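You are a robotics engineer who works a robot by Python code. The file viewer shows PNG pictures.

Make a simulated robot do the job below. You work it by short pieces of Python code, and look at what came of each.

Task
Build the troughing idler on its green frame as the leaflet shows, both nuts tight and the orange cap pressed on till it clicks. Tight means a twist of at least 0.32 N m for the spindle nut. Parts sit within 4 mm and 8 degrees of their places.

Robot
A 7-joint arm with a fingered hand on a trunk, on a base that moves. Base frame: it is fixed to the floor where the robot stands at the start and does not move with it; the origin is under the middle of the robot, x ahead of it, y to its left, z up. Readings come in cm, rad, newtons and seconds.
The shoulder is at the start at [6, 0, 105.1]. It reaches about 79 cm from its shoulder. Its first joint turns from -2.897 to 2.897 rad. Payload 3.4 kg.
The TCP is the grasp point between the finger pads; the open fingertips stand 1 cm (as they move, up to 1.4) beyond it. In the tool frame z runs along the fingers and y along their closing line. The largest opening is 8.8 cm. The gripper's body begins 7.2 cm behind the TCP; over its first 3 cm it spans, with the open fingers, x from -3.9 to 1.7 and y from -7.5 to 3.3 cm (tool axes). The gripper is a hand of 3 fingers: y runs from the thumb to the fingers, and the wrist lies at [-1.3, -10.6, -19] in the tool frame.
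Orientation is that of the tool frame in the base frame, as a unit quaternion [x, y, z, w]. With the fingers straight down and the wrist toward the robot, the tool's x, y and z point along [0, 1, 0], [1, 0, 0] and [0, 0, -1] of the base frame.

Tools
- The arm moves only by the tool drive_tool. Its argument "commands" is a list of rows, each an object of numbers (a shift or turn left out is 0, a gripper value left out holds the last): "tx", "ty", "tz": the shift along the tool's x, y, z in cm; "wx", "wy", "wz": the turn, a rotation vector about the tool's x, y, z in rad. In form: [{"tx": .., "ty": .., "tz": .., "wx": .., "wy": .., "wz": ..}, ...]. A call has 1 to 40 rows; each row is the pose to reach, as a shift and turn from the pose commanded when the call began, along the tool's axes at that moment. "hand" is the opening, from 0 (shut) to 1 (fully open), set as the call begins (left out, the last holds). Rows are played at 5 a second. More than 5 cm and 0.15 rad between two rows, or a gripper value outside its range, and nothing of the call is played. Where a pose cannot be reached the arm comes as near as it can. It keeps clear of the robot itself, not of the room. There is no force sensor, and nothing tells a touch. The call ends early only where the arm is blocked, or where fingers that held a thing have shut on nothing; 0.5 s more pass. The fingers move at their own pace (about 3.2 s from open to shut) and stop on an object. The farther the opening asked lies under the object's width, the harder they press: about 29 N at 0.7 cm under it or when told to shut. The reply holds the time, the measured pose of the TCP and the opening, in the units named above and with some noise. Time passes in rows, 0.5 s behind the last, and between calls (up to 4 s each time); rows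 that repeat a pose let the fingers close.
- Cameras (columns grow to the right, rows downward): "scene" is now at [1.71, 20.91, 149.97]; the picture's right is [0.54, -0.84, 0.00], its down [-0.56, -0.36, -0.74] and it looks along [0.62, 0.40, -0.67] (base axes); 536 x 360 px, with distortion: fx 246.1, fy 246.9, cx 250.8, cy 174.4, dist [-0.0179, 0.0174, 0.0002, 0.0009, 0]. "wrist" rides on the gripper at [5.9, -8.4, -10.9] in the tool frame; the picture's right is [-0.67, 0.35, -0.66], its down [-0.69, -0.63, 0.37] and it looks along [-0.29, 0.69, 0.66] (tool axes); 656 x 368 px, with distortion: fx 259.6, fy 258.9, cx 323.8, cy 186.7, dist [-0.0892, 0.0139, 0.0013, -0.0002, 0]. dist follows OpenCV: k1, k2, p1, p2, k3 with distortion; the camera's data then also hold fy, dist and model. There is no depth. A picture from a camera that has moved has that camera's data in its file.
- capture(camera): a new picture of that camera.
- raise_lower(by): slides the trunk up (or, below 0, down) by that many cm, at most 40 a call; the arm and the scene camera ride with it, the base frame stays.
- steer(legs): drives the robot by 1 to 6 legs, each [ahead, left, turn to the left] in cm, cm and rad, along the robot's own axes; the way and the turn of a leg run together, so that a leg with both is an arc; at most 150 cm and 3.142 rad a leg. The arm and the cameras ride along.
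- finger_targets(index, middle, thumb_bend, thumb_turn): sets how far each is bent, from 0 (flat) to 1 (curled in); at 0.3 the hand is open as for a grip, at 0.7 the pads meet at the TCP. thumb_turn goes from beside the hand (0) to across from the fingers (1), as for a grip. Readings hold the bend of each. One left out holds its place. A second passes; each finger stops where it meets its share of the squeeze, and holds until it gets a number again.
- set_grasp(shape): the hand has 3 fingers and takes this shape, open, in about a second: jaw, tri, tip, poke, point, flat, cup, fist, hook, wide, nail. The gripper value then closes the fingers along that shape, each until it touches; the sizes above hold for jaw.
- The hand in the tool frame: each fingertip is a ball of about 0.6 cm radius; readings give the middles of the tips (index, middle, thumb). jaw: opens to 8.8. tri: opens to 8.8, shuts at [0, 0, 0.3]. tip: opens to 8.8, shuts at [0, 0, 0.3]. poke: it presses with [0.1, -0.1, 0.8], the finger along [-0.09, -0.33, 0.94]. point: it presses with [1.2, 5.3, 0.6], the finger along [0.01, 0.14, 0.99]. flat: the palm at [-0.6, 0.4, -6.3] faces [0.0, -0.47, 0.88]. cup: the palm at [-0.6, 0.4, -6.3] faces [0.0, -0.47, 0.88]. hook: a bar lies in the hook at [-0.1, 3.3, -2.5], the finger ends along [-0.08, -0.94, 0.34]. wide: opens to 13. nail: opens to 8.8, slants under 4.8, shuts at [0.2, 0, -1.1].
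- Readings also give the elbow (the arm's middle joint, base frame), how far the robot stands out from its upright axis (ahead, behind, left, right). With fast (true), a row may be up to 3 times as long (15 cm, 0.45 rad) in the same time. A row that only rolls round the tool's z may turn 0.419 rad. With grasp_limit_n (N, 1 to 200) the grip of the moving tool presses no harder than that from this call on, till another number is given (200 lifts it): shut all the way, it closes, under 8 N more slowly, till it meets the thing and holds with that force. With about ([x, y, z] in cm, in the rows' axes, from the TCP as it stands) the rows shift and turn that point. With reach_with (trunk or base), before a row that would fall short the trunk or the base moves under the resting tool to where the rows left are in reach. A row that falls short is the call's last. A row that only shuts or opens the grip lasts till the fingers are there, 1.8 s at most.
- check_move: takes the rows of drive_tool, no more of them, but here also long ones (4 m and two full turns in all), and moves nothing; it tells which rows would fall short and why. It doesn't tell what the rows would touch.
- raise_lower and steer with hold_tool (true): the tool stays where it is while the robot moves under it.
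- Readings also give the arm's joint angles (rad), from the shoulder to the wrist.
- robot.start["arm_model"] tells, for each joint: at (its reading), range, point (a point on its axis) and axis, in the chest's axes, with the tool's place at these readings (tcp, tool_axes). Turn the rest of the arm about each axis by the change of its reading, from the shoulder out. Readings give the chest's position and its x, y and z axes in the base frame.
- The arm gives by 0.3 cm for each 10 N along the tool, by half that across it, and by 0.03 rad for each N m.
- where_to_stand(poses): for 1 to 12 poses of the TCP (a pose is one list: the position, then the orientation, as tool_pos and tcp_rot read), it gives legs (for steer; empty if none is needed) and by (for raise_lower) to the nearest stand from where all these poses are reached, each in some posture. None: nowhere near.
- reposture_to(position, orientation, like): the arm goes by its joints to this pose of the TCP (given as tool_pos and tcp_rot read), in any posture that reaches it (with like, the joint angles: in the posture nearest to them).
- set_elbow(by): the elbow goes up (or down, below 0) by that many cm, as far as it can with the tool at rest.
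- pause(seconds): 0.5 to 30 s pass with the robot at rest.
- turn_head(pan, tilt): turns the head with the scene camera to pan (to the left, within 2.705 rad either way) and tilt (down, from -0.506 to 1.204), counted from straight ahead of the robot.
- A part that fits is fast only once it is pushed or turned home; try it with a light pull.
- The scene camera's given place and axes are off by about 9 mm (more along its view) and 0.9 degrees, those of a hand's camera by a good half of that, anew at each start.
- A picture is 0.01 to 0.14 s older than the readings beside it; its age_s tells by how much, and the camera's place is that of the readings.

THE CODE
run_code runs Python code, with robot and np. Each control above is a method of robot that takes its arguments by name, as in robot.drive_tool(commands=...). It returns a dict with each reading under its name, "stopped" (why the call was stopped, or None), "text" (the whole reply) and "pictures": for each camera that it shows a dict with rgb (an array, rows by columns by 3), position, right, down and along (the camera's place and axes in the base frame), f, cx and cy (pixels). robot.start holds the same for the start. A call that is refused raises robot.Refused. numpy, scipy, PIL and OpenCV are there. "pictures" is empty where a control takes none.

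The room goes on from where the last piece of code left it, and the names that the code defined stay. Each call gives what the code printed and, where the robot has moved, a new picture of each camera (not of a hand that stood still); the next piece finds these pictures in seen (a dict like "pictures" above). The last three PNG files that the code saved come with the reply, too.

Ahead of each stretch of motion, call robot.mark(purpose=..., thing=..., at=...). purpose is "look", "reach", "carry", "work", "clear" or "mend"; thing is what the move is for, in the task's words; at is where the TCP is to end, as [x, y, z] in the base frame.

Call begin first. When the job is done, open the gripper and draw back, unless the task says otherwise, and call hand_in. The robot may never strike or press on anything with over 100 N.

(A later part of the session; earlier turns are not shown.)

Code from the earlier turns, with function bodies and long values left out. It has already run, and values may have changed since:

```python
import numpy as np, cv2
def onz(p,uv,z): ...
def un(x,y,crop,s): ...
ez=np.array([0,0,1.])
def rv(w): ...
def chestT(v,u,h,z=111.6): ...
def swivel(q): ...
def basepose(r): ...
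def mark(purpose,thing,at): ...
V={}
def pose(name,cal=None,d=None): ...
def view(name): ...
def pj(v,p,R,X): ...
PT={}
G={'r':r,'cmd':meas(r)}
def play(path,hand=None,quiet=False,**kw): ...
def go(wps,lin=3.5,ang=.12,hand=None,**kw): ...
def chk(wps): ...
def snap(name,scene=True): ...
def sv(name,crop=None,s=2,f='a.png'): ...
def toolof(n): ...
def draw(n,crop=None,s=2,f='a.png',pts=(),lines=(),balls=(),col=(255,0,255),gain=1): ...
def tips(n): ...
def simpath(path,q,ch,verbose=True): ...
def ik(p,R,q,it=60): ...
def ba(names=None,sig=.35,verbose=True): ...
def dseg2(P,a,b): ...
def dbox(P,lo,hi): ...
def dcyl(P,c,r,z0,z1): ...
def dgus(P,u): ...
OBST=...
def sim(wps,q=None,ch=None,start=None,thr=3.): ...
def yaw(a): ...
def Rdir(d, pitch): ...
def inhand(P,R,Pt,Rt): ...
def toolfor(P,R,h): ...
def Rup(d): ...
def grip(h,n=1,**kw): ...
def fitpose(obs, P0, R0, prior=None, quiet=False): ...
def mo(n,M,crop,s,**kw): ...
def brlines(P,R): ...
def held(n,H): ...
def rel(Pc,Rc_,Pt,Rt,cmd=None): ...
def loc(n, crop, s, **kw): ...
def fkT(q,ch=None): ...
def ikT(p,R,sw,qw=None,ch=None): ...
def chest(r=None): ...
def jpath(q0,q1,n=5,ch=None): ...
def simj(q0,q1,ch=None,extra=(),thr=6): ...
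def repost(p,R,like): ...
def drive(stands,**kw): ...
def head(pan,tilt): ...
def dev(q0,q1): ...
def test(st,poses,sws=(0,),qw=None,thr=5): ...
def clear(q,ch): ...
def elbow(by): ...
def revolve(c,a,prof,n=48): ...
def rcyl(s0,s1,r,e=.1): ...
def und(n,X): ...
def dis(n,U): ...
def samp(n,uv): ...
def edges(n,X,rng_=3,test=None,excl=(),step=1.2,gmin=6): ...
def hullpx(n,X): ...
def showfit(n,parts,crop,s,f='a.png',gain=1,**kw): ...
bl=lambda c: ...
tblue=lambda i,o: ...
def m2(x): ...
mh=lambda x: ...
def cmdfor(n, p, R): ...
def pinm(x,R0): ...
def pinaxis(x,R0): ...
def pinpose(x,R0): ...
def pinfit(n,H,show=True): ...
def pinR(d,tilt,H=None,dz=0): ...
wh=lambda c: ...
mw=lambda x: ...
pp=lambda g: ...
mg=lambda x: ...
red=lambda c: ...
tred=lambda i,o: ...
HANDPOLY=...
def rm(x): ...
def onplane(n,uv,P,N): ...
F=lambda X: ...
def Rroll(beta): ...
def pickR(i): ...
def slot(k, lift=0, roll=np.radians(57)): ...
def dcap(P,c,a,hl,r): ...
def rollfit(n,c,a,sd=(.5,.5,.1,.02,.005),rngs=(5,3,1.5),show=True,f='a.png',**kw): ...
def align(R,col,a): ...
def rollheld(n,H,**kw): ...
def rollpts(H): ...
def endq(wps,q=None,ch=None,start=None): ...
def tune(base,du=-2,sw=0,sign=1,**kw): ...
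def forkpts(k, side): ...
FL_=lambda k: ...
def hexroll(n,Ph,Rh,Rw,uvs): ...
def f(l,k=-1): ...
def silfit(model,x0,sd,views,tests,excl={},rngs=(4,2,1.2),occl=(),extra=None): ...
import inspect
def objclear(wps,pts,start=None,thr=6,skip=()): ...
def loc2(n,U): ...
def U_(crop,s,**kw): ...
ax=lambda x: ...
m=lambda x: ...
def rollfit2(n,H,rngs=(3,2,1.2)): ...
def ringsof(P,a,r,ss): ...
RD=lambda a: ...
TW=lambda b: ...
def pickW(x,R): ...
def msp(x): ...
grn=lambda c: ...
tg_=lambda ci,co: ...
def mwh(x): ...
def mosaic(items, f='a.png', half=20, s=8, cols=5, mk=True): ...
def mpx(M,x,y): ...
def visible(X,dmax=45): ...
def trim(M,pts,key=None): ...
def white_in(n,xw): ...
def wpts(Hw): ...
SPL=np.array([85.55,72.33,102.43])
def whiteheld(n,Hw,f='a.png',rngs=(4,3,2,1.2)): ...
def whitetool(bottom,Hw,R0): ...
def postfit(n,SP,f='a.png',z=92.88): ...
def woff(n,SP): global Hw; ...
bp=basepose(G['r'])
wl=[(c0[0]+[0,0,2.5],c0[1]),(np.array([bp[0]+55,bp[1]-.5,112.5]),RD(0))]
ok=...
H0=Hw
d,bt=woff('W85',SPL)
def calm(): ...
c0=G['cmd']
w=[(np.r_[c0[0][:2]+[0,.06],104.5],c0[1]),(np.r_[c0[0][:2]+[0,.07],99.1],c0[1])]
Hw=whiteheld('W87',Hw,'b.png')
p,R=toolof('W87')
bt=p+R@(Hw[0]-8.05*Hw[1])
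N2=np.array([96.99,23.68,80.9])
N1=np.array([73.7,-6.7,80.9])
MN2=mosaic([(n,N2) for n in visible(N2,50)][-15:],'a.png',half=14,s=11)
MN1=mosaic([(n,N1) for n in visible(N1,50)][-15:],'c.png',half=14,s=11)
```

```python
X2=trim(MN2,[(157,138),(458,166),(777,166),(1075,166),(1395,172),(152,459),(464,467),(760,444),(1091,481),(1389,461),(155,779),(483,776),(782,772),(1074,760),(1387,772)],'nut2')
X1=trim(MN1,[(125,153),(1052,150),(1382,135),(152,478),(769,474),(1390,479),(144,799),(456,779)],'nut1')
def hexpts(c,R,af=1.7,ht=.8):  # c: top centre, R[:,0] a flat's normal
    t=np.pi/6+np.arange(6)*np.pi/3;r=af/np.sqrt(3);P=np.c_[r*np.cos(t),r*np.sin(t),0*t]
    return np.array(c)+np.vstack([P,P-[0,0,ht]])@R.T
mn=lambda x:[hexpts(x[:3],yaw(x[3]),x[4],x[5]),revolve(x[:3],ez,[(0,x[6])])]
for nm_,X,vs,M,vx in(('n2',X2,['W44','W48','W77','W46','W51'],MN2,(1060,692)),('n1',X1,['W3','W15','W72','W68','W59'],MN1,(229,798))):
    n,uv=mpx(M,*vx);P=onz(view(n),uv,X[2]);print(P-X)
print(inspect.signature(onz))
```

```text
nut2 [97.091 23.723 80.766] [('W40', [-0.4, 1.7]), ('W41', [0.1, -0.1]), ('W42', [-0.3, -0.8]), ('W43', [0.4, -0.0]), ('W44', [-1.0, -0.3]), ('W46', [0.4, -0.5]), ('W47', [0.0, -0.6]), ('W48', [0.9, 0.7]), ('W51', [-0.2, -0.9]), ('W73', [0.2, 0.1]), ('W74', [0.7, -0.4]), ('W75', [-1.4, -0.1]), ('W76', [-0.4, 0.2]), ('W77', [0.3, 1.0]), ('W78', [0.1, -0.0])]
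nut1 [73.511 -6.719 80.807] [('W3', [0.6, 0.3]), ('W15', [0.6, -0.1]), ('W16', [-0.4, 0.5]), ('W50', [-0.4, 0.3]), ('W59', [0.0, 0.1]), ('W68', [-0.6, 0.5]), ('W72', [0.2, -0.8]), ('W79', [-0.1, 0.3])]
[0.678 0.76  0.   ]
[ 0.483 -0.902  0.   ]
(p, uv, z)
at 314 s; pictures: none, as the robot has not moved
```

```python
for X,a0,vs in((X2,np.arctan2(.76,.678)-np.pi/6,['W44','W48','W77','W46']),(X1,np.arctan2(-.902,.483)+np.pi/6,['W3','W15','W72','W68'])):
    for n in vs:
        x=silfit(mn,np.r_[X[:2],80.82,a0,1.7,.8,.5],(.2,.2,.01,.2,.1,.1,.05),[n],[None,None],{n:[HANDPOLY]},rngs=(2,1.5,1.2))
        if n=='W48':
            uv=pj(V[n],*pose(n),X)[0].astype(int);showfit(n,mn(x),(uv[0]-20,uv[1]-20,uv[0]+20,uv[1]+20),16,'a.png')
N2=np.r_[X2[:2],80.83];N1=np.r_[X1[:2],80.83];CAP=np.array([96.63,14.36,81.35])
for st in[(48,70,0),(52,68,0),(54,66,0)]:
    test(st,[('n2 %.2f'%a_,N2+[0,0,.3],RD(a_)) for a_ in(-.73,-1.25,-1.78)],(-.6,0),[0,1,0])
```

```text
x [97.095 23.649 80.82   0.325  1.704  0.784  0.504] 
 sd [0.028 0.019 0.01  0.101 0.038 0.032 0.017] n [('W44', 0, 58), ('W44', 1, 22)] med 0.22
x [96.974 23.905 80.819  0.111  1.676  0.786  0.501] 
 sd [0.018 0.016 0.01  0.041 0.029 0.047 0.014] n [('W48', 0, 45), ('W48', 1, 25)] med 0.18
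x [97.164 23.837 80.82   0.361  1.689  0.768  0.5  ] 
 sd [0.023 0.018 0.01  0.058 0.049 0.066 0.019] n [('W77', 0, 38), ('W77', 1, 19)] med 0.23
x [96.963 23.756 80.82   0.071  1.663  0.776  0.496] 
 sd [0.022 0.02  0.01  0.054 0.035 0.061 0.018] n [('W46', 0, 38), ('W46', 1, 20)] med 0.20
x [73.448 -6.717 80.82  -0.507  1.671  0.528  0.515] 
 sd [0.012 0.009 0.01  0.047 0.04  0.08  0.01 ] n [('W3', 0, 58), ('W3', 1, 33)] med 0.24
x [73.443 -6.754 80.82  -0.626  1.672  0.778  0.52 ] 
 sd [0.015 0.013 0.01  0.133 0.058 0.06  0.013] n [('W15', 0, 50), ('W15', 1, 26)] med 0.19
x [73.454 -6.779 80.82  -0.44   1.681  0.712  0.498] 
 sd [0.016 0.016 0.01  0.089 0.073 0.095 0.016] n [('W72', 0, 42), ('W72', 1, 22)] med 0.19
x [73.632 -6.771 80.82  -0.618  1.639  0.741  0.504] 
 sd [0.017 0.016 0.01  0.086 0.071 0.093 0.017] n [('W68', 0, 39), ('W68', 1, 21)] med 0.23
stand (48, 70, 0)
   n2 -0.73 D 54.0 sw -0.6 [ 0.58  1.36 -0.6   0.95  1.27  0.47 -0.85]  {'board': (4.8, 'upper'), 'table': (0.1, 'ftip'), 'spR': (0.9, 'fl2')}
   n2 -0.73 D 54.0 sw 0.0 [ 0.86  1.27  0.    0.95  0.28  0.29 -0.37]  {'board': (0.8, 'elbow'), 'table': (0.1, 'ftip'), 'spR': (0.9, 'fl2')}
   n2 -1.25 D 54.3 sw -0.6 [ 0.48  1.37 -0.6   0.91  0.37  0.41  0.49]  {'table': (0.1, 'ftip'), 'spR': (4.3, 'flange')}
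   n2 -1.25 D 54.3 sw 0.0 [ 0.76  1.29  0.    0.91 -0.71  0.45  1.06]  {'board': (2.7, 'elbow'), 'table': (0.1, 'ftip'), 'spR': (4.3, 'flange')}
   n2 -1.78 D 57.7 out
stand (52, 68, 0)
   n2 -0.73 D 50.0 sw -0.6 [ 0.5   1.22 -0.62  1.28  1.62  0.46 -1.26]  {'table': (0.1, 'ftip'), 'spR': (0.9, 'fl2')}
   n2 -0.73 D 50.0 sw 0.0 [ 0.9   1.1   0.    1.28  0.7   0.16 -0.83]  {'board': (2.8, 'upper'), 'table': (0.1, 'ftip'), 'spR': (0.9, 'fl2')}
   n2 -1.25 D 50.2 sw -0.6 [ 0.39  1.23 -0.62  1.27  0.64  0.25  0.18]  {'table': (0.1, 'ttip'), 'spR': (4.3, 'flange')}
   n2 -1.25 D 50.2 sw 0.0 [ 0.79  1.11  0.    1.27 -1.02  0.32  1.38]  {'board': (4.2, 'upper'), 'table': (0.1, 'ftip'), 'spR': (4.3, 'flange')}
   n2 -1.78 D 53.5 sw -0.6 [ 0.39  1.33 -0.6   1.   -0.05  0.65  1.33]  {'table': (0.1, 'ftip')}
   n2 -1.78 D 53.5 sw 0.0 [ 0.7   1.24  0.    1.   -0.87  0.77  1.69]  {'board': (5.0, 'upper'), 'table': (0.1, 'ftip')}
stand (54, 66, 0)
   n2 -0.73 D 47.3 sw -0.6 [ 0.45  1.15 -0.64  1.46  1.8   0.47 -1.47]  {'table': (0.1, 'ftip'), 'spR': (0.9, 'fl2')}
   n2 -0.73 D 47.3 sw 0.0 [ 0.91  1.02  0.    1.46  1.3   0.11 -1.44]  {'board': (3.2, 'upper'), 'table': (0.1, 'ftip'), 'spR': (0.9, 'fl2')}
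   n2 -1.25 D 47.4 sw -0.6 [ 0.33  1.16 -0.64  1.45  0.93  0.18 -0.1 ]  {'table': (0.1, 'ttip'), 'spR': (4.3, 'flange')}
   n2 -1.25 D 47.4 sw 0.0 [ 0.79  1.02  0.    1.45 -1.3   0.28  1.67]  {'board': (4.3, 'upper'), 'table': (0.1, 'ftip'), 'spR': (4.3, 'flange')}
   n2 -1.78 D 50.7 sw -0.6 [ 0.31  1.24 -0.62  1.23 -0.07  0.54  1.36]  {'table': (0.1, 'ftip')}
   n2 -1.78 D 50.7 sw 0.0 [ 0.69  1.13  0.    1.23 -0.97  0.7   1.82]  {'board': (4.9, 'upper'), 'table': (0.1, 'ftip')}
at 314 s; pictures: a.png
```

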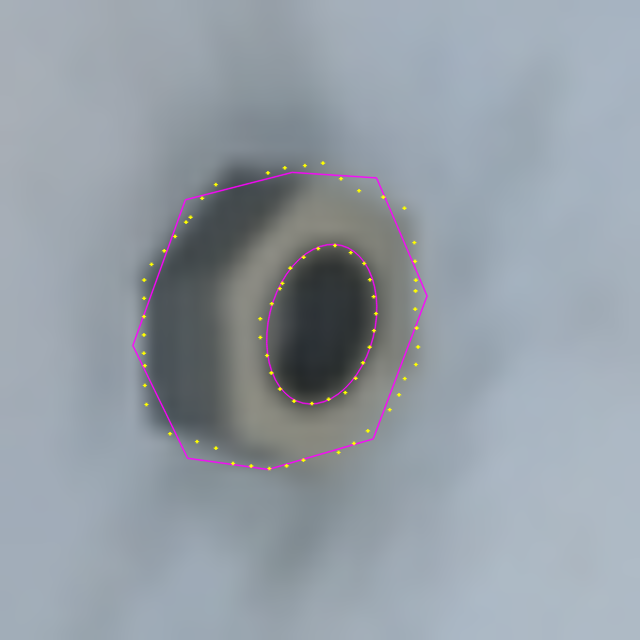

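```python
from scipy.optimize import minimize
from scipy.ndimage import map_coordinates,gaussian_filter
def nutsegs(n,c,R,hole=True,bottom=True):
    P=hexpts(c,R);cam=pose(n)[0];S=[(P[i],P[(i+1)%6]) for i in range(6)]
    fr=[((P[i]+P[(i+1)%6])/2-c)@(cam-P[i])>0 for i in range(6)]
    if bottom:
        S+=[(P[6+i],P[6+(i+1)%6]) for i in range(6) if fr[i]]+[(P[i],P[6+i]) for i in range(6) if fr[i]!=fr[i-1]]
    if hole:
        t=np.linspace(0,2*np.pi,13);C=c+.505*np.c_[np.cos(t),np.sin(t),0*t]@R.T;S+=list(zip(C,C[1:]))
    return S
def edgescore(n,S,img,mask=None):
    p,R=pose(n);A=pj(V[n],p,R,np.array([s[0] for s in S]));B_=pj(V[n],p,R,np.array([s[1] for s in S]));d=B_-A;L=np.linalg.norm(d,axis=1);N=np.c_[d[:,1],-d[:,0]]/L[:,None]
    t=(np.arange(6)+.5)/6;P=A[:,None]+d[:,None]*t[None,:,None];f=lambda Q:np.stack([map_coordinates(img[...,k],[Q[...,1],Q[...,0]],order=1,mode='nearest') for k in range(3)],-1)
    g=np.linalg.norm(f(P+.6*N[:,None])-f(P-.6*N[:,None]),axis=2)**.6
    if mask is not None: g=g*map_coordinates(mask,[P[...,1],P[...,0]],order=1,mode='nearest')
    return (g.mean(1)*L).sum()/L.sum()
def nutfit(n,c,a0=None,f='a.png',mask=None,sd=(.25,.25,.001),tilt=0,R0=np.eye(3),half=24,**kw):
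    img=gaussian_filter(V[n]['rgb'].astype(float),(.6,.6,0));c=np.array(c,float);sd=np.r_[sd,.3,max(tilt,1e-5),max(tilt,1e-5)]
    def un_(x,a): y=x*sd;return c+y[:3],rv([y[4],y[5],0])@R0@yaw(a+y[3])
    best=[]
    for a in (np.arange(4)*np.pi/12 if a0 is None else [a0]):
        r=minimize(lambda x:-edgescore(n,nutsegs(n,*un_(x,a),**kw),img,mask)+.05*(x[[0,1,2,4,5]]**2).sum(),np.zeros(6),method='Nelder-Mead',options=dict(initial_simplex=np.vstack([np.zeros(6),.4*np.eye(6)]),xatol=.01,fatol=1e-3,maxfev=700));best.append((r.fun,a,r.x))
    s,a,x=min(best,key=lambda b:b[0]);cc,R=un_(x,a);a=a+x[3]*.3
    print(n,'top',cc,'yaw %.3f (mod %.3f)'%(a,a%(np.pi/3)),'axis',R[:,2],'score %.2f'%-s)
    if f:
        uv=pj(V[n],*pose(n),cc)[0].astype(int);draw(n,(max(uv[0]-half,0),max(uv[1]-half,0),uv[0]+half,uv[1]+half),int(400/half),f,lines=nutsegs(n,cc,R,**kw))
    return cc,R,a
for n in['W46','W47','W77','W73','W48']: nutfit(n,N2)
for n in['W15','W72','W68','W59','W3']: nutfit(n,N1,f='b.png')
```

```text
W46 top [96.938 23.769 80.83 ] yaw 0.840 (mod 0.840) axis [ 0. -0.  1.] score 9.20
W47 top [96.989 23.735 80.83 ] yaw 0.878 (mod 0.878) axis [ 0. -0.  1.] score 9.32
W77 top [97.164 23.855 80.83 ] yaw -0.330 (mod 0.718) axis [-0. -0.  1.] score 8.43
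W73 top [97.002 23.733 80.83 ] yaw 0.386 (mod 0.386) axis [ 0. -0.  1.] score 8.22
W48 top [96.959 23.91  80.83 ] yaw 0.677 (mod 0.677) axis [-0.  0.  1.] score 9.25
W15 top [73.43  -6.748 80.83 ] yaw 0.618 (mod 0.618) axis [0. 0. 1.] score 8.96
W72 top [73.462 -6.79  80.83 ] yaw 0.595 (mod 0.595) axis [0. 0. 1.] score 14.44
W68 top [73.648 -6.777 80.83 ] yaw 0.602 (mod 0.602) axis [-0.  0.  1.] score 13.51
W59 top [73.503 -6.733 80.83 ] yaw 0.623 (mod 0.623) axis [0. 0. 1.] score 14.21
W3 top [73.411 -6.725 80.83 ] yaw 0.601 (mod 0.601) axis [ 0. -0.  1.] score 10.48
at 314 s; pictures: a.png, b.png
```

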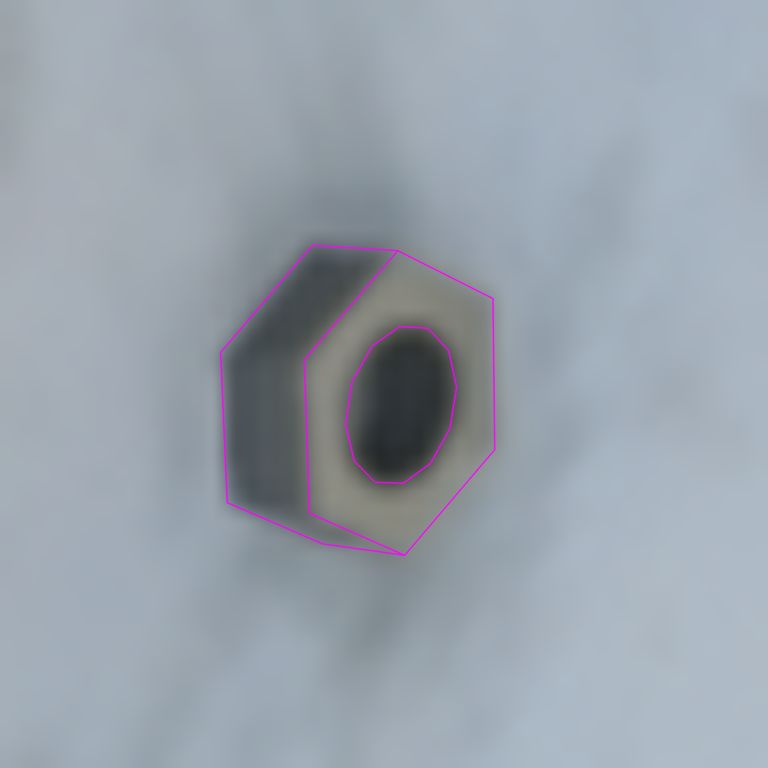

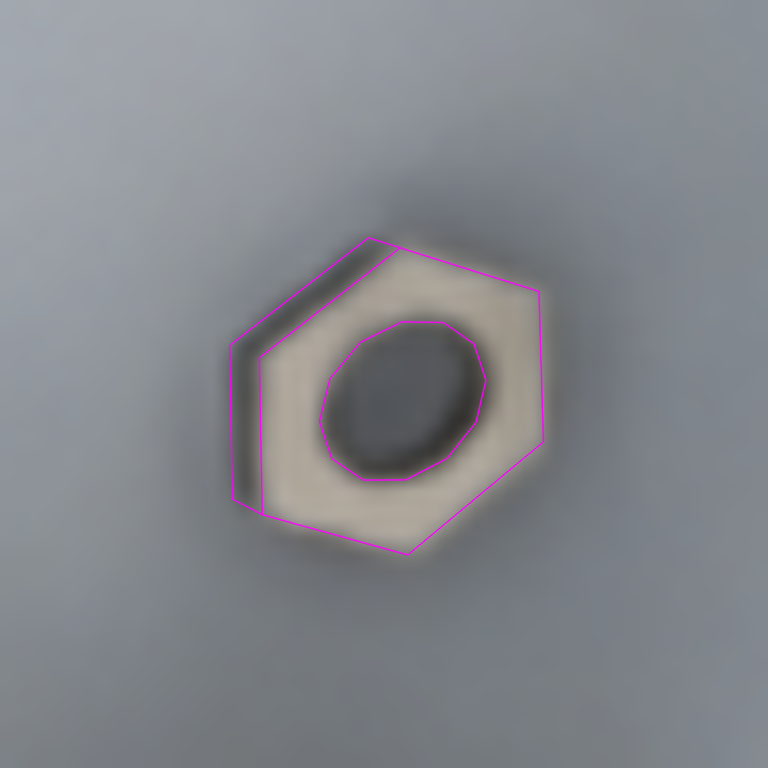

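```python
N2=np.array([97.05,23.76,80.83]);N1=np.array([73.49,-6.75,80.83])
print([onz(view('W77'),un(*p,(130,130),5),80.7) for p in[(452,185),(402,238)]])
c0=G['cmd'];bp=basepose(G['r'])
wu=[(c0[0]+[0,0,5],c0[1]),(np.array([bp[0]+50,bp[1]-6,109.]),RD(-.25))]
qe=sim(wu,thr=5)
for st in[(49,68.5,0),(50,67,0)]:
    ch=chestT(*st);print(st,fkT(qe,ch)[0])
    w=[(np.array([98,40,100.]),RD(-1.0)),(N2+[0,0,5],RD(-1.37)),(N2+[0,0,.15],RD(-1.37))]
    q2=sim(w,q=qe,ch=ch,start=fkT(qe,ch),thr=6)
st=(40,70,0);ch=chestT(*st);P0=np.r_[SPL[:2],102.2]
for sg in(1,-1):
    q_=ikT(P0,RD(0),-.15,[0,1,0],ch);sim([(P0,RD(sg*a_)) for a_ in(1,2,2.6,3)],q=q_,ch=ch,start=(P0,RD(0)),thr=4)
```

```text
[array([96.987, 28.639, 80.7  ]), array([94.884, 28.566, 80.7  ])]
0 [ 85.8  72.6 104.1] [-0.28  0.4  -0.35  1.66  0.3   0.46 -0.23] sw -0.14 dq 0.03  {'spL': (-0.7, 'ftip'), 'wingL': (4.5, 'ttip')}
1 [ 77.   65.9 109. ] [-0.45  0.02 -0.6   1.97 -0.11  0.51  0.19] sw -0.01 dq 0.06  {'spL': (1.3, 'ftip')}
(49, 68.5, 0) [ 98.995  62.464 109.086]
0 [ 98.  40. 100.] [-0.08  0.54 -0.73  1.75  0.1   0.4   0.45] sw -0.35 dq 0.04  {}
1 [97.  23.8 85.8] [ 0.37  1.21 -0.66  1.1   0.3   0.46  0.64] sw -0.62 dq 0.07  {'spR': (5.1, 'flange'), 'table': (4.8, 'ttip')}
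2 [97.  23.8 81. ] [ 0.39  1.34 -0.66  1.03  0.32  0.41  0.68] sw -0.65 dq 0.03  {'table': (-0.0, 'ttip'), 'spR': (5.1, 'flange')}
(50, 67, 0) [ 99.995  60.964 109.086]
0 [ 98.  40. 100.] [-0.14  0.48 -0.75  1.83  0.02  0.37  0.53] sw -0.33 dq 0.04  {}
1 [97.  23.8 85.8] [ 0.34  1.14 -0.64  1.24  0.24  0.39  0.67] sw -0.58 dq 0.06  {'spR': (5.1, 'flange'), 'table': (4.8, 'ttip')}
2 [97.  23.8 81. ] [ 0.36  1.27 -0.62  1.17  0.26  0.34  0.71] sw -0.61 dq 0.03  {'table': (-0.0, 'ttip'), 'spR': (5.1, 'flange')}
0 [ 85.6  72.3 102.2] [ 1.08  0.32  0.97  2.    0.49  0.75 -1.5 ] sw 0.27 dq 0.13  {'spL': (0.2, 'ftip')}
1 [ 85.6  72.3 102.2] [ 0.8   0.74  0.93  1.5   0.02  1.4  -1.94] sw 0.59 dq 0.04  {'spL': (0.2, 'ftip')}
2 [ 85.6  72.3 102.2] [ 0.6   0.89  0.95  1.27 -0.22  1.75 -2.29] sw 0.70 dq 0.04  {'spL': (0.2, 'ttip')}
3 [ 85.6  72.3 102.2] [ 0.49  0.94  0.96  1.2  -0.41  1.91 -2.57] sw 0.74 dq 0.04  {'spL': (0.2, 'ttip')}
0 [ 85.6  72.3 102.2] [ 1.59 -1.02  1.5   2.05  0.63  0.85  0.72] sw -1.08 dq 0.07  {'spL': (0.2, 'ttip')}
1 [ 85.6  72.3 102.2] [ 1.97 -1.29  1.53  1.56  0.64  1.62  1.57] sw -1.37 dq 0.06  {'spL': (0.2, 'ttip')}
2 [ 85.6  72.3 102.2] [ 2.23 -1.32  1.57  1.3   0.77  1.99  2.06] sw -1.41 dq 0.05  {'spL': (0.2, 'ttip')}
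3 [ 85.6  72.3 102.2] [ 2.4  -1.11  1.87  1.21  0.7   2.04  2.56] sw -1.06 dq 0.08  {'spL': (0.2, 'ttip')}
at 314 s; pictures: none, as the robot has not moved
```

```python
mark('clear','second white roller',wu[0][0])
grip(.72)
ok=go(wu,lin=2.0,ang=.09);snap('88')
mark('reach','first nut',N2+[0,0,.15])
ok=ok and drive([(49.3,68,0)]);head(-.6,1.0);snap('89')
w=[(np.array([98,40,100.]),RD(-1.0)),(N2+[0,0,4.5],RD(-1.37))];sim(w+[(N2+[0,0,.15],RD(-1.37))],thr=6)
draw('W88',None,2.2,'a.png')
```

```text
t 315.6 stop None p [85.81 72.52 99.14] err [ 0.06 -0.03  0.04] [ 0.002 -0.007  0.002] open 6.52 q [-0.21  0.48 -0.27  1.72  0.37  0.32 -0.31] chest [ 27.   71.8 111.5]
t 318.1 stop None p [ 76.86  65.84 108.84] err [-0.16 -0.01 -0.16] [ 0.002 -0.004 -0.002] open 6.53 q [-0.43  0.02 -0.57  1.98 -0.12  0.5   0.2 ] chest [ 27.   71.8 111.5]
base [49.364 67.798 -0.002]
t 320.1 stop None p [ 99.38  61.81 108.92] err [0. 0. 0.] [0. 0. 0.] open 6.53 q [-0.43  0.02 -0.57  1.98 -0.12  0.51  0.2 ] chest [ 49.4  67.8 111.5]
0 [ 98.  40. 100.] [-0.1   0.51 -0.72  1.78  0.04  0.39  0.5 ] sw -0.33 dq 0.04  {}
1 [97.  23.8 85.3] [ 0.36  1.19 -0.64  1.16  0.25  0.43  0.67] sw -0.59 dq 0.07  {'table': (4.3, 'ttip'), 'spR': (5.1, 'flange')}
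2 [97.  23.8 81. ] [ 0.38  1.3  -0.63  1.09  0.26  0.38  0.71] sw -0.62 dq 0.04  {'table': (-0.0, 'ttip'), 'spR': (5.1, 'flange')}
at 321 s; pictures: scene, wrist, a.png
```

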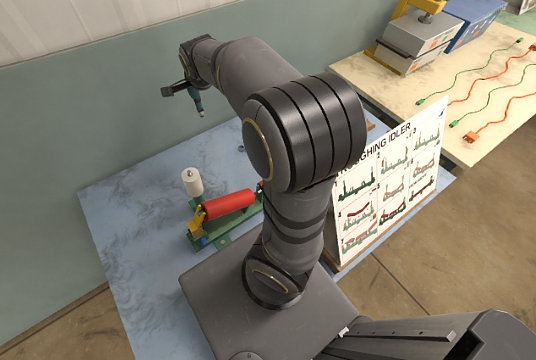

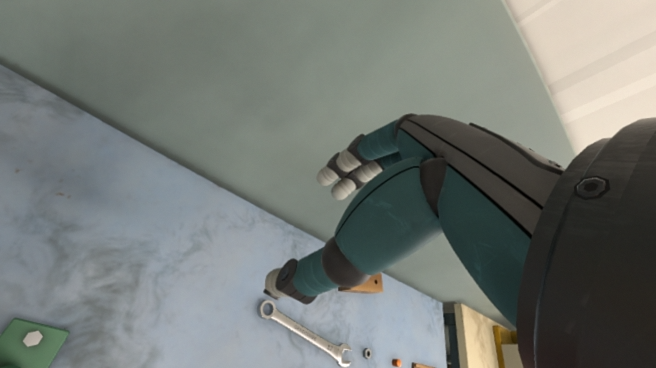

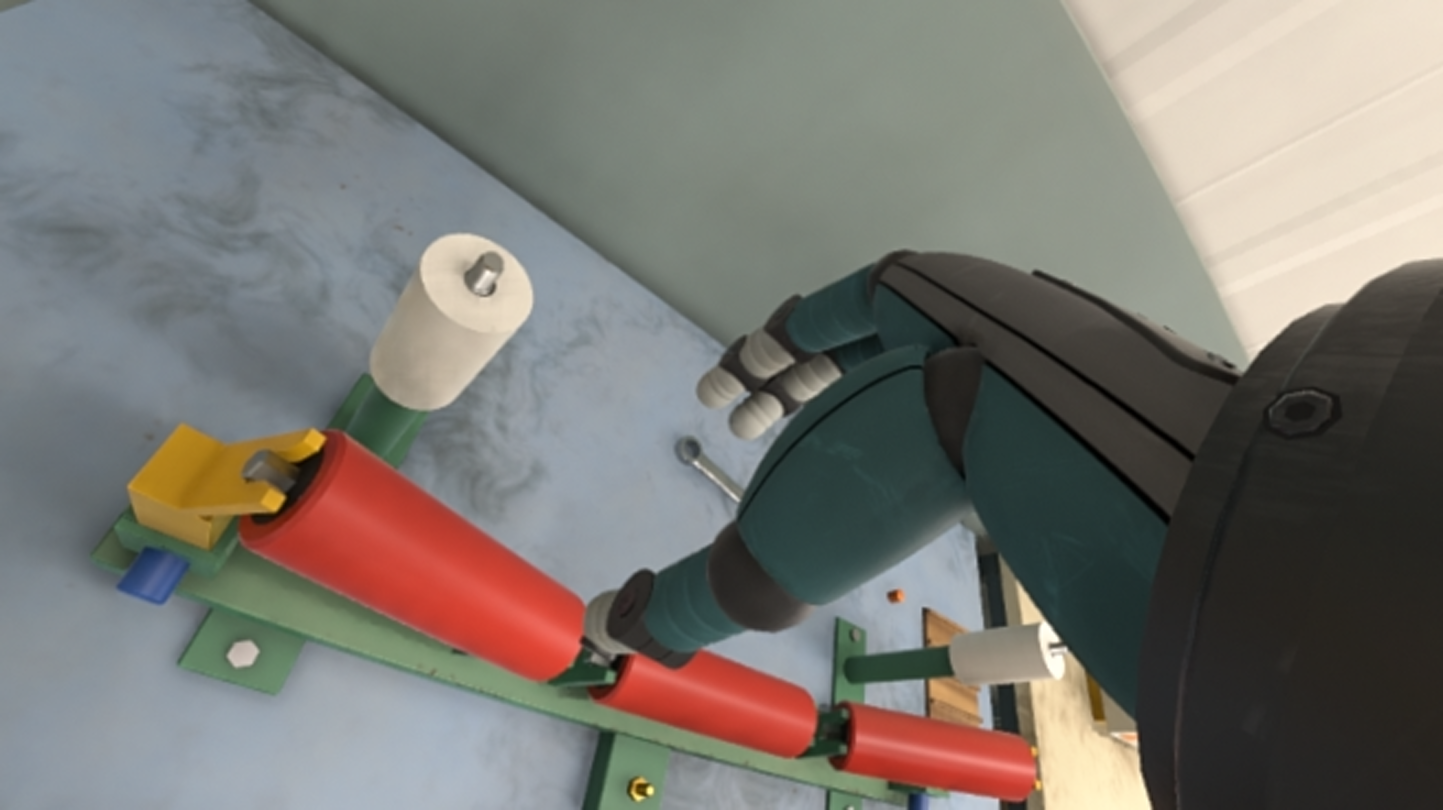

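```python
ok=go(w,lin=2.6,ang=.09,hand=.36);snap('90')
print(G['r']['fingertips'],swivel(np.array(G['r']['joint angles'])))
cc,Rn,an=nutfit('W90',N2,.72)
draw('W90',(160,130,420,330),5,'b.png')
```

```text
t 325.6 stop None p [96.73 23.6  85.27] err [-0.32 -0.16 -0.06] [ 0.004  0.004 -0.002] open 3.17 q [ 0.37  1.18 -0.63  1.16  0.24  0.43  0.68] chest [ 49.4  67.7 111.5]
[[0.49, 2.21, 0.27], [-0.98, 2.24, 0.32], [-0.04, -2.32, 0.2]] -0.5842163562951476
W90 top [97.086 23.706 80.83 ] yaw 0.688 (mod 0.688) axis [ 0. -0.  1.] score 15.05
at 326 s; pictures: scene, wrist, a.png, b.png
```

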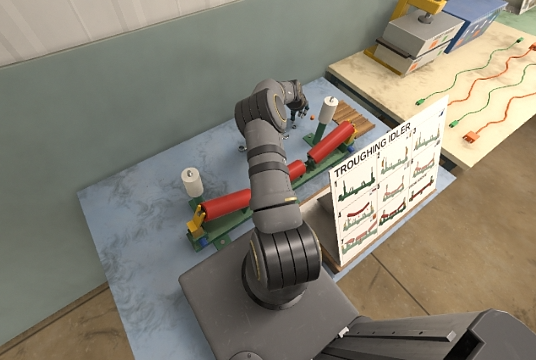

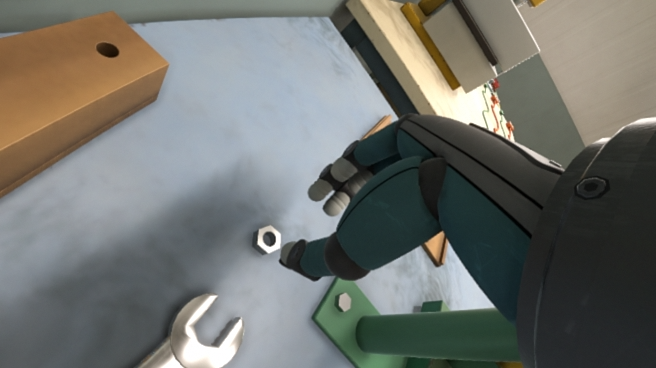

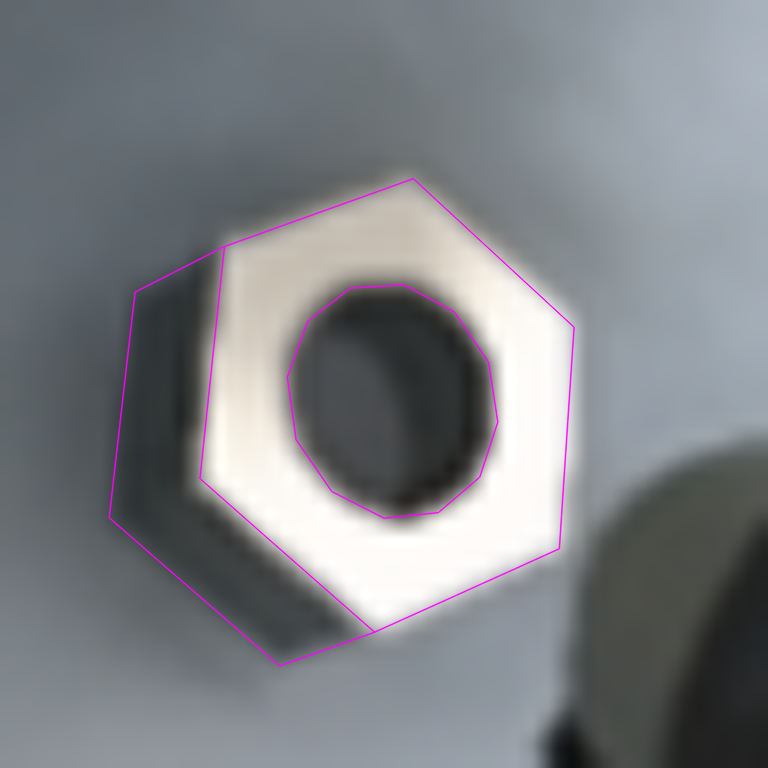

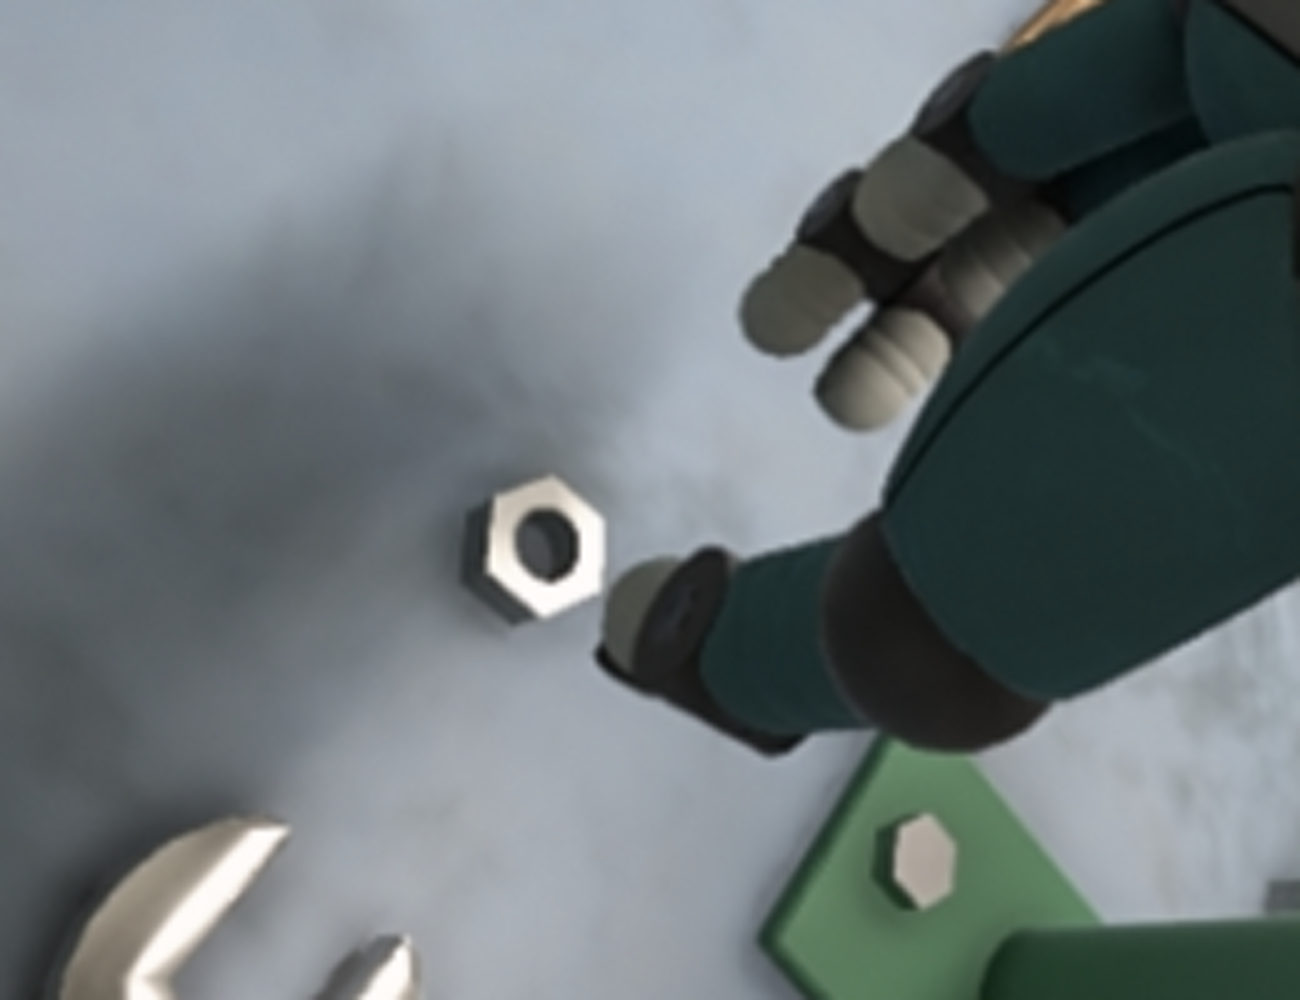

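```python
Rg=RD(an-2*np.pi/3)
def pickN(c,R,z): return np.r_[c[:2],z]+.2*R[:,0]+.1*R[:,1],R
tg=cmdfor('W90',*pickN(cc,Rg,81.9));print(tg[0],toolof('W90')[0])
go([tg],lin=1.0);snap('91',False)
cc,Rn,an=nutfit('W91',cc,an);p,R=toolof('W91');print(p,R.T@(cc-p),R[2])
draw('W91',(230,150,400,330),7,'b.png',pts=list(PT.values()),balls=[(p+R@t,.6) for t in G['r']['fingertips']])
```

```text
[97.389 23.868 82.048] [96.96  23.532 85.182]
t 327.8 stop None p [97.33 23.83 82.  ] err [-0.06 -0.03 -0.05] [ 0.004  0.001 -0.   ] open 3.17 q [ 0.36  1.29 -0.65  1.09  0.26  0.42  0.76] chest [ 49.4  67.7 111.5]
W91 top [96.957 23.664 80.83 ] yaw 0.733 (mod 0.733) axis [ 0. -0.  1.] score 13.75
[97.228 23.81  82.213] [-0.292  0.1    1.383] [ 0.001 -0.    -1.   ]
at 328 s; pictures: scene, wrist, a.png, b.png
```

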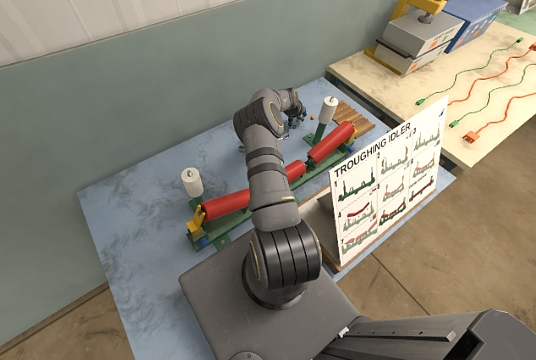

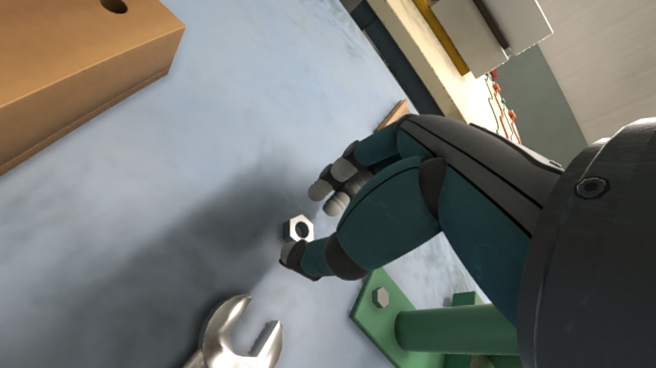

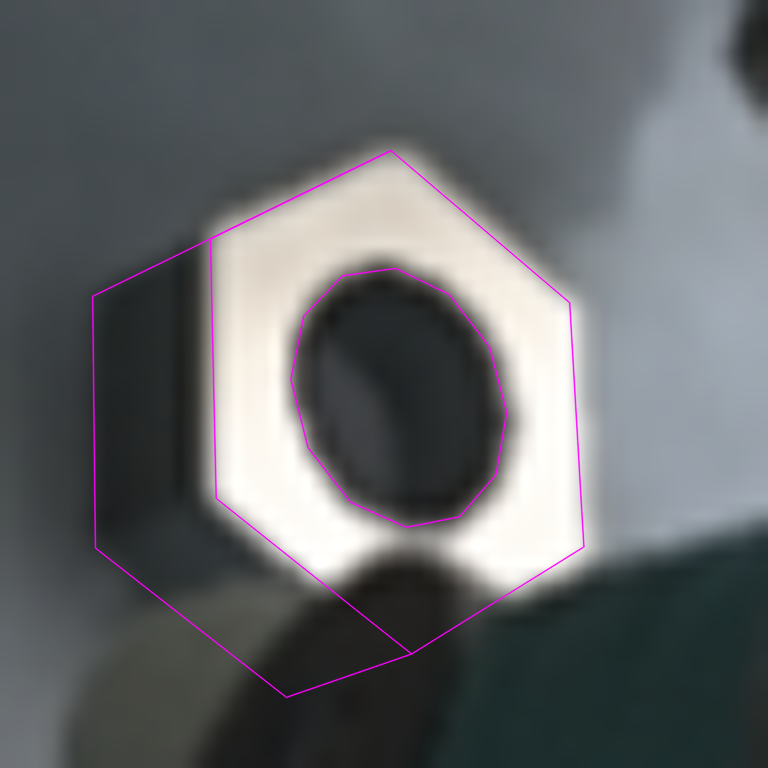

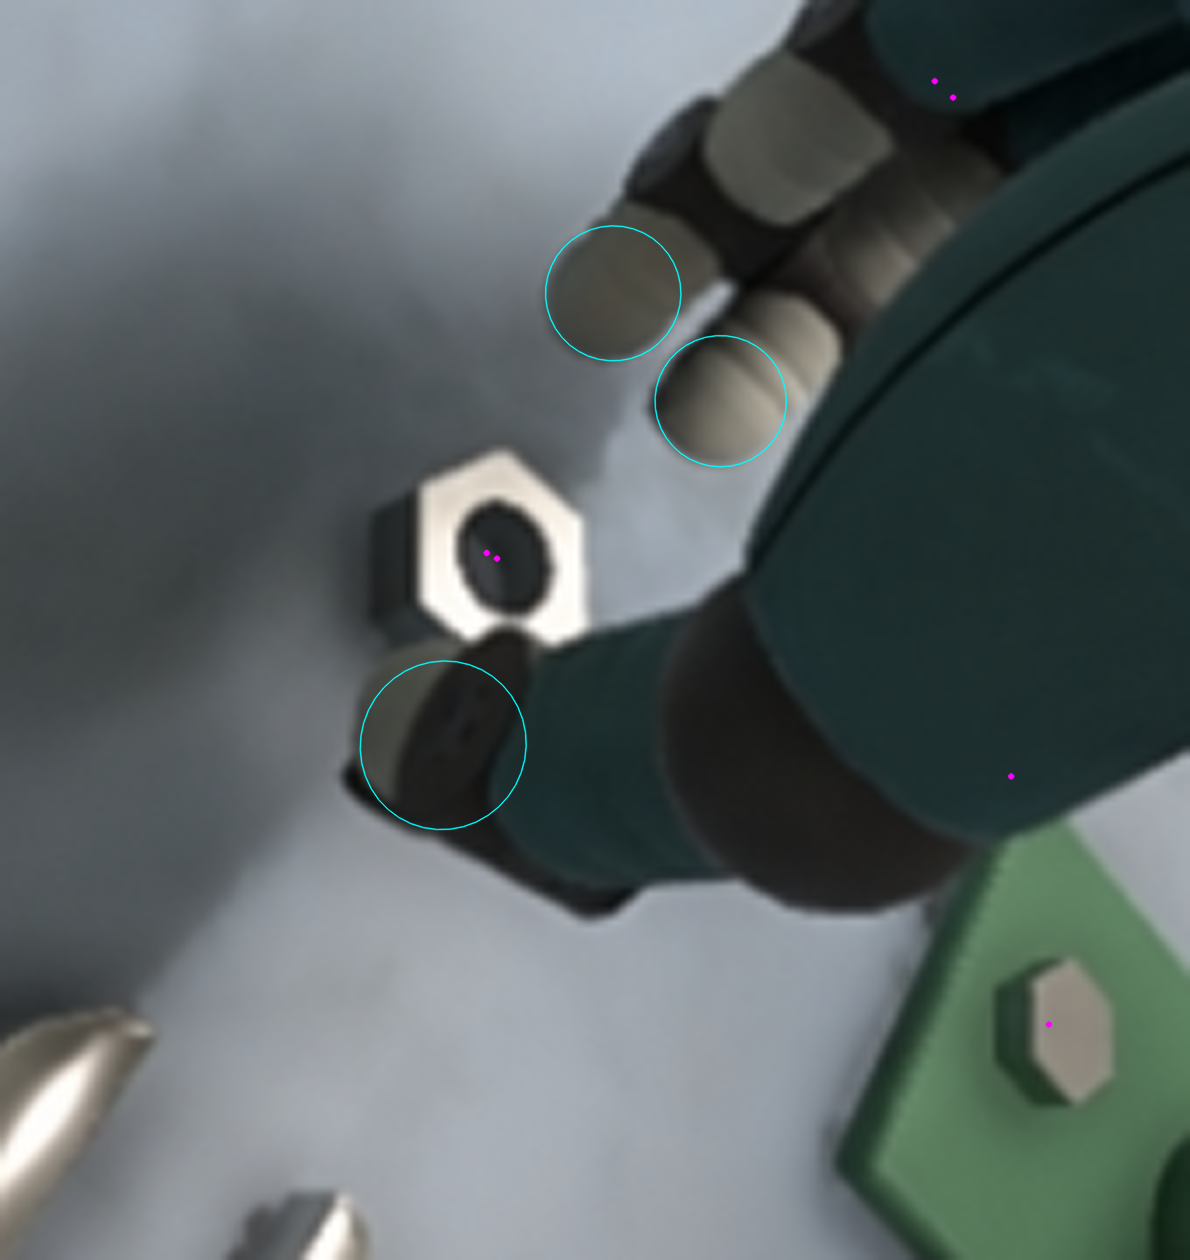

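```python
for i in range(3):
    r_=robot.capture(camera='wrist');print(r_['pictures']['wrist']['position'],r_.get('tool_pos'),r_.get('clock'))
PT['nut2']=np.array([97.06,23.74,80.83]);uvn=pj(V['W91'],*pose('W91'),cc)[0]
loc2('W91',{'nut2':uvn,**U_((230,150,400,330),7,boltB=(1073,1031))});p,R=toolof('W91');print(p,R.T@(PT['nut2']-p))
cc90,_,_=nutfit('W90',N2,.7,f=None)
loc2('W90',{'nut2':pj(V['W90'],*pose('W90'),cc90)[0],**U_((160,130,420,330),5,boltB=(923,860))});p0,R0=toolof('W90');print(p0,V['W90']['cmd'][0])
```

```text
[85.28 64.46 93.09] None None
[85.28 64.46 93.09] None None
[85.28 64.46 93.09] None None
loc [-0.127  0.016  0.218  0.    -0.001  0.001] [ 0.4 -0.1 -0.6  0.1]
[97.267 23.723 81.969] [-0.204 -0.05   1.138]
W90 top [97.087 23.708 80.83 ] yaw 0.673 (mod 0.673) axis [ 0. -0.  1.] score 15.06
loc [-0.002  0.038 -0.036 -0.001  0.     0.001] [ 0.1 -0.2 -0.1  0.2]
[96.931 23.583 85.188] [97.05 23.76 85.33]
at 328 s; pictures: none, as the robot has not moved
```

```python
c0=G['cmd'];tg=(c0[0]+[0,0,-1.03],c0[1])
go([tg],lin=.4);snap('92',False)
ok=play([tg]*4,hand=0,grasp_limit_n=8);snap('93',False);print(G['r']['fingertips'],G['r']['bend'])
draw('W92',(260,170,370,280),10,'a.png',balls=tips('W92'));draw('W93',(260,170,370,280),10,'b.png',balls=tips('W93'),gain=1.3)
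```

```text
t 328.8 stop None p [97.22 23.71 81.12] err [-0.17 -0.16  0.1 ] [ 0.004  0.001 -0.   ] open 3.17 q [ 0.36  1.32 -0.65  1.07  0.26  0.42  0.77] chest [ 49.4  67.7 111.5]
t 330.8 stop None p [97.3  23.77 80.99] err [-0.09 -0.1  -0.03] [ 0.004  0.001 -0.   ] open 1.31 q [ 0.36  1.32 -0.65  1.07  0.26  0.42  0.77] chest [ 49.4  67.7 111.5]
[[0.47, 0.96, 0.32], [-0.85, 1.2, 0.35], [0.14, -1.26, 0.16]] [0.68, 0.65, 0.63, 1.0]
at 331 s; pictures: scene, wrist, a.png, b.png
```

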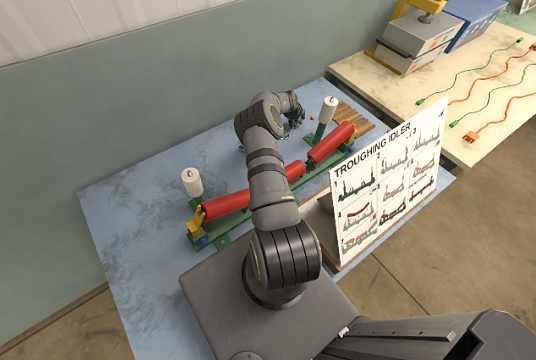

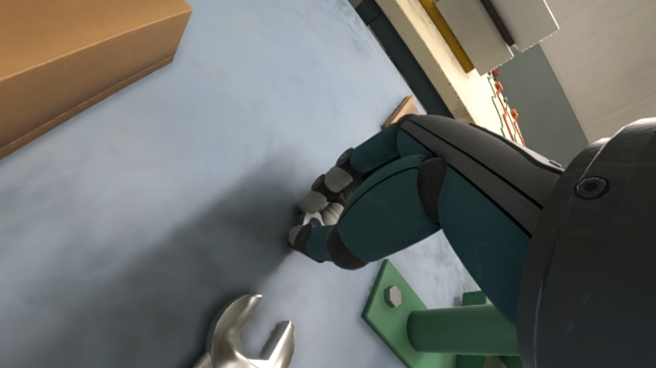

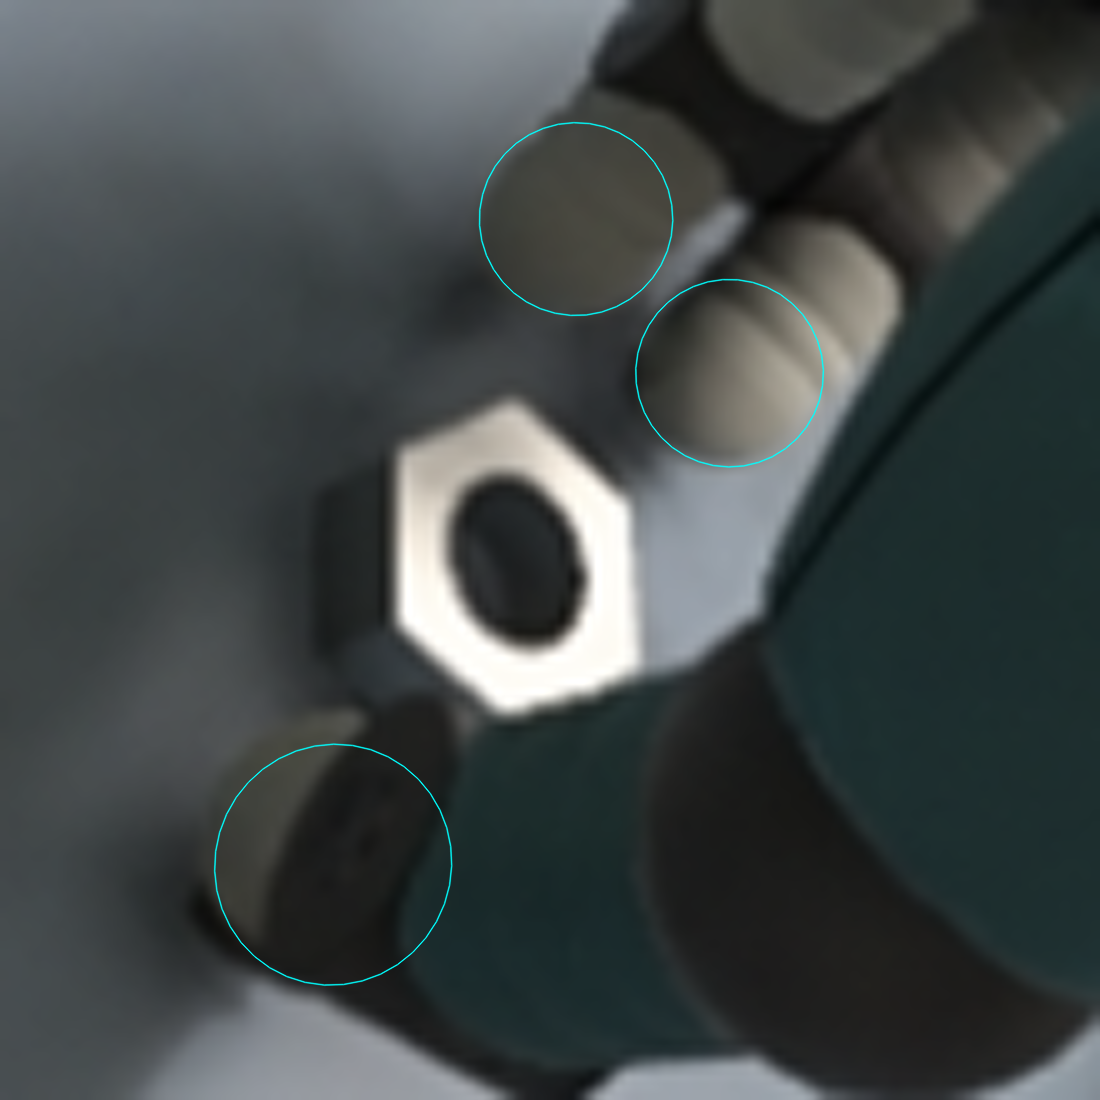

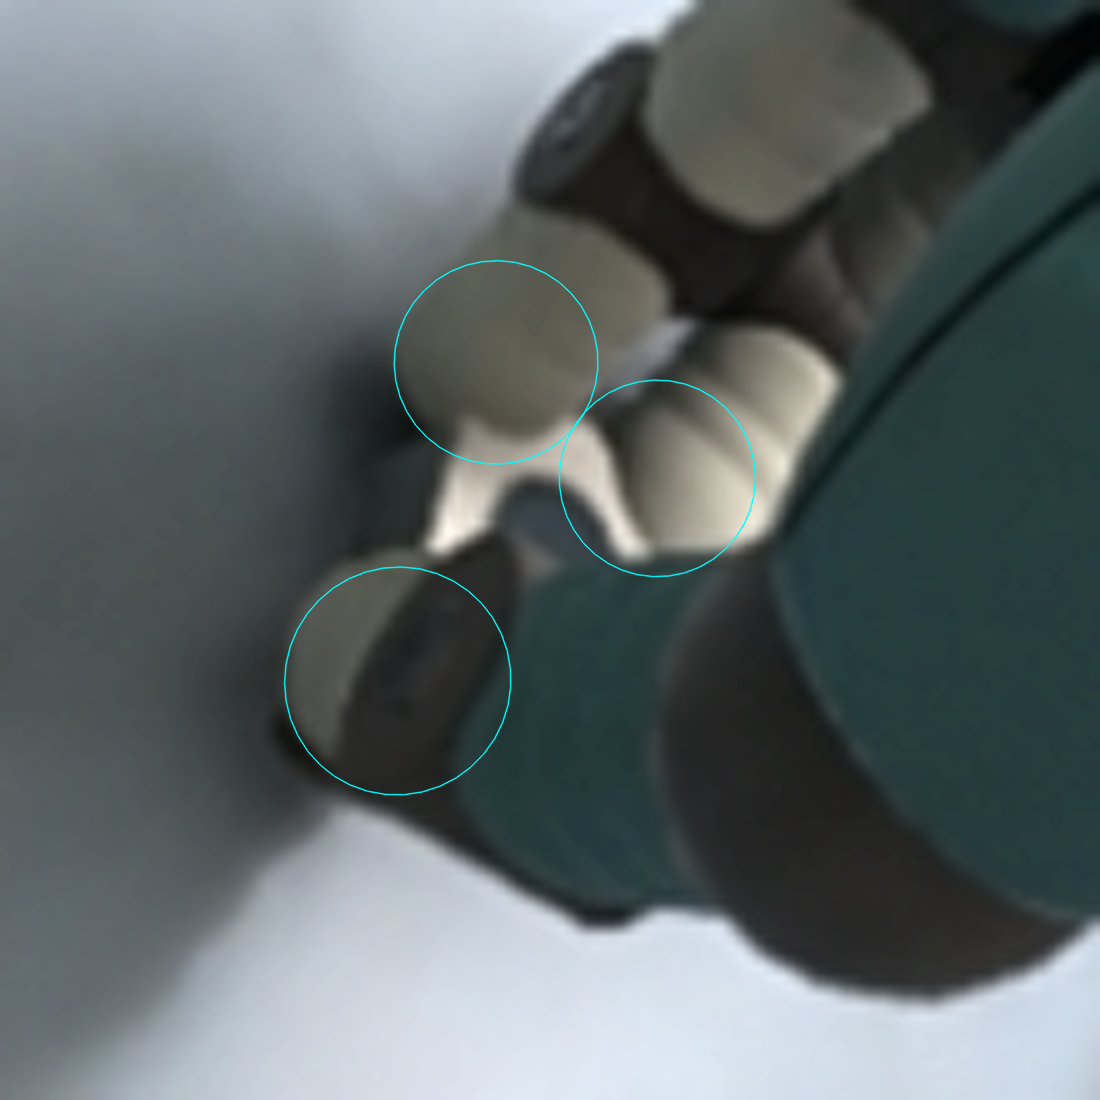

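```python
mark('carry','first nut',SPL+[0,0,.9])
c0=G['cmd'];ok=go([(c0[0]+[0,0,4.3],c0[1])],lin=.8);snap('94',False);print(G['r']['fingertips'],G['r']['bend'])
c92,R92,a92=nutfit('W92',cc,an,f=None);p,R=toolof('W92');Hn=inhand(c92,R92,p,R);print(Hn[0])
draw('W94',(280,190,350,260),16,'a.png',gain=1.5)
draw('W94',(280,190,350,260),16,'b.png',gain=1.5,lines=nutsegs('W94',*held('W94',Hn)))
draw('W93',(280,190,350,260),16,'c.png',gain=2.2)
```

```text
t 332.6 stop None p [97.33 23.83 85.33] err [-0.06 -0.03  0.01] [ 0.002 -0.001 -0.   ] open 1.2 q [ 0.34  1.21 -0.66  1.13  0.24  0.46  0.74] chest [ 49.4  67.7 111.5]
[[0.53, 0.86, 0.26], [-1.0, 1.15, 0.33], [0.18, -1.33, 0.17]] [0.69, 0.65, 0.64, 1.0]
W92 top [97.036 23.818 80.83 ] yaw 0.710 (mod 0.710) axis [-0.  0.  1.] score 14.81
[-0.186 -0.104  0.188]
at 333 s; pictures: scene, wrist, a.png, b.png, c.png
```

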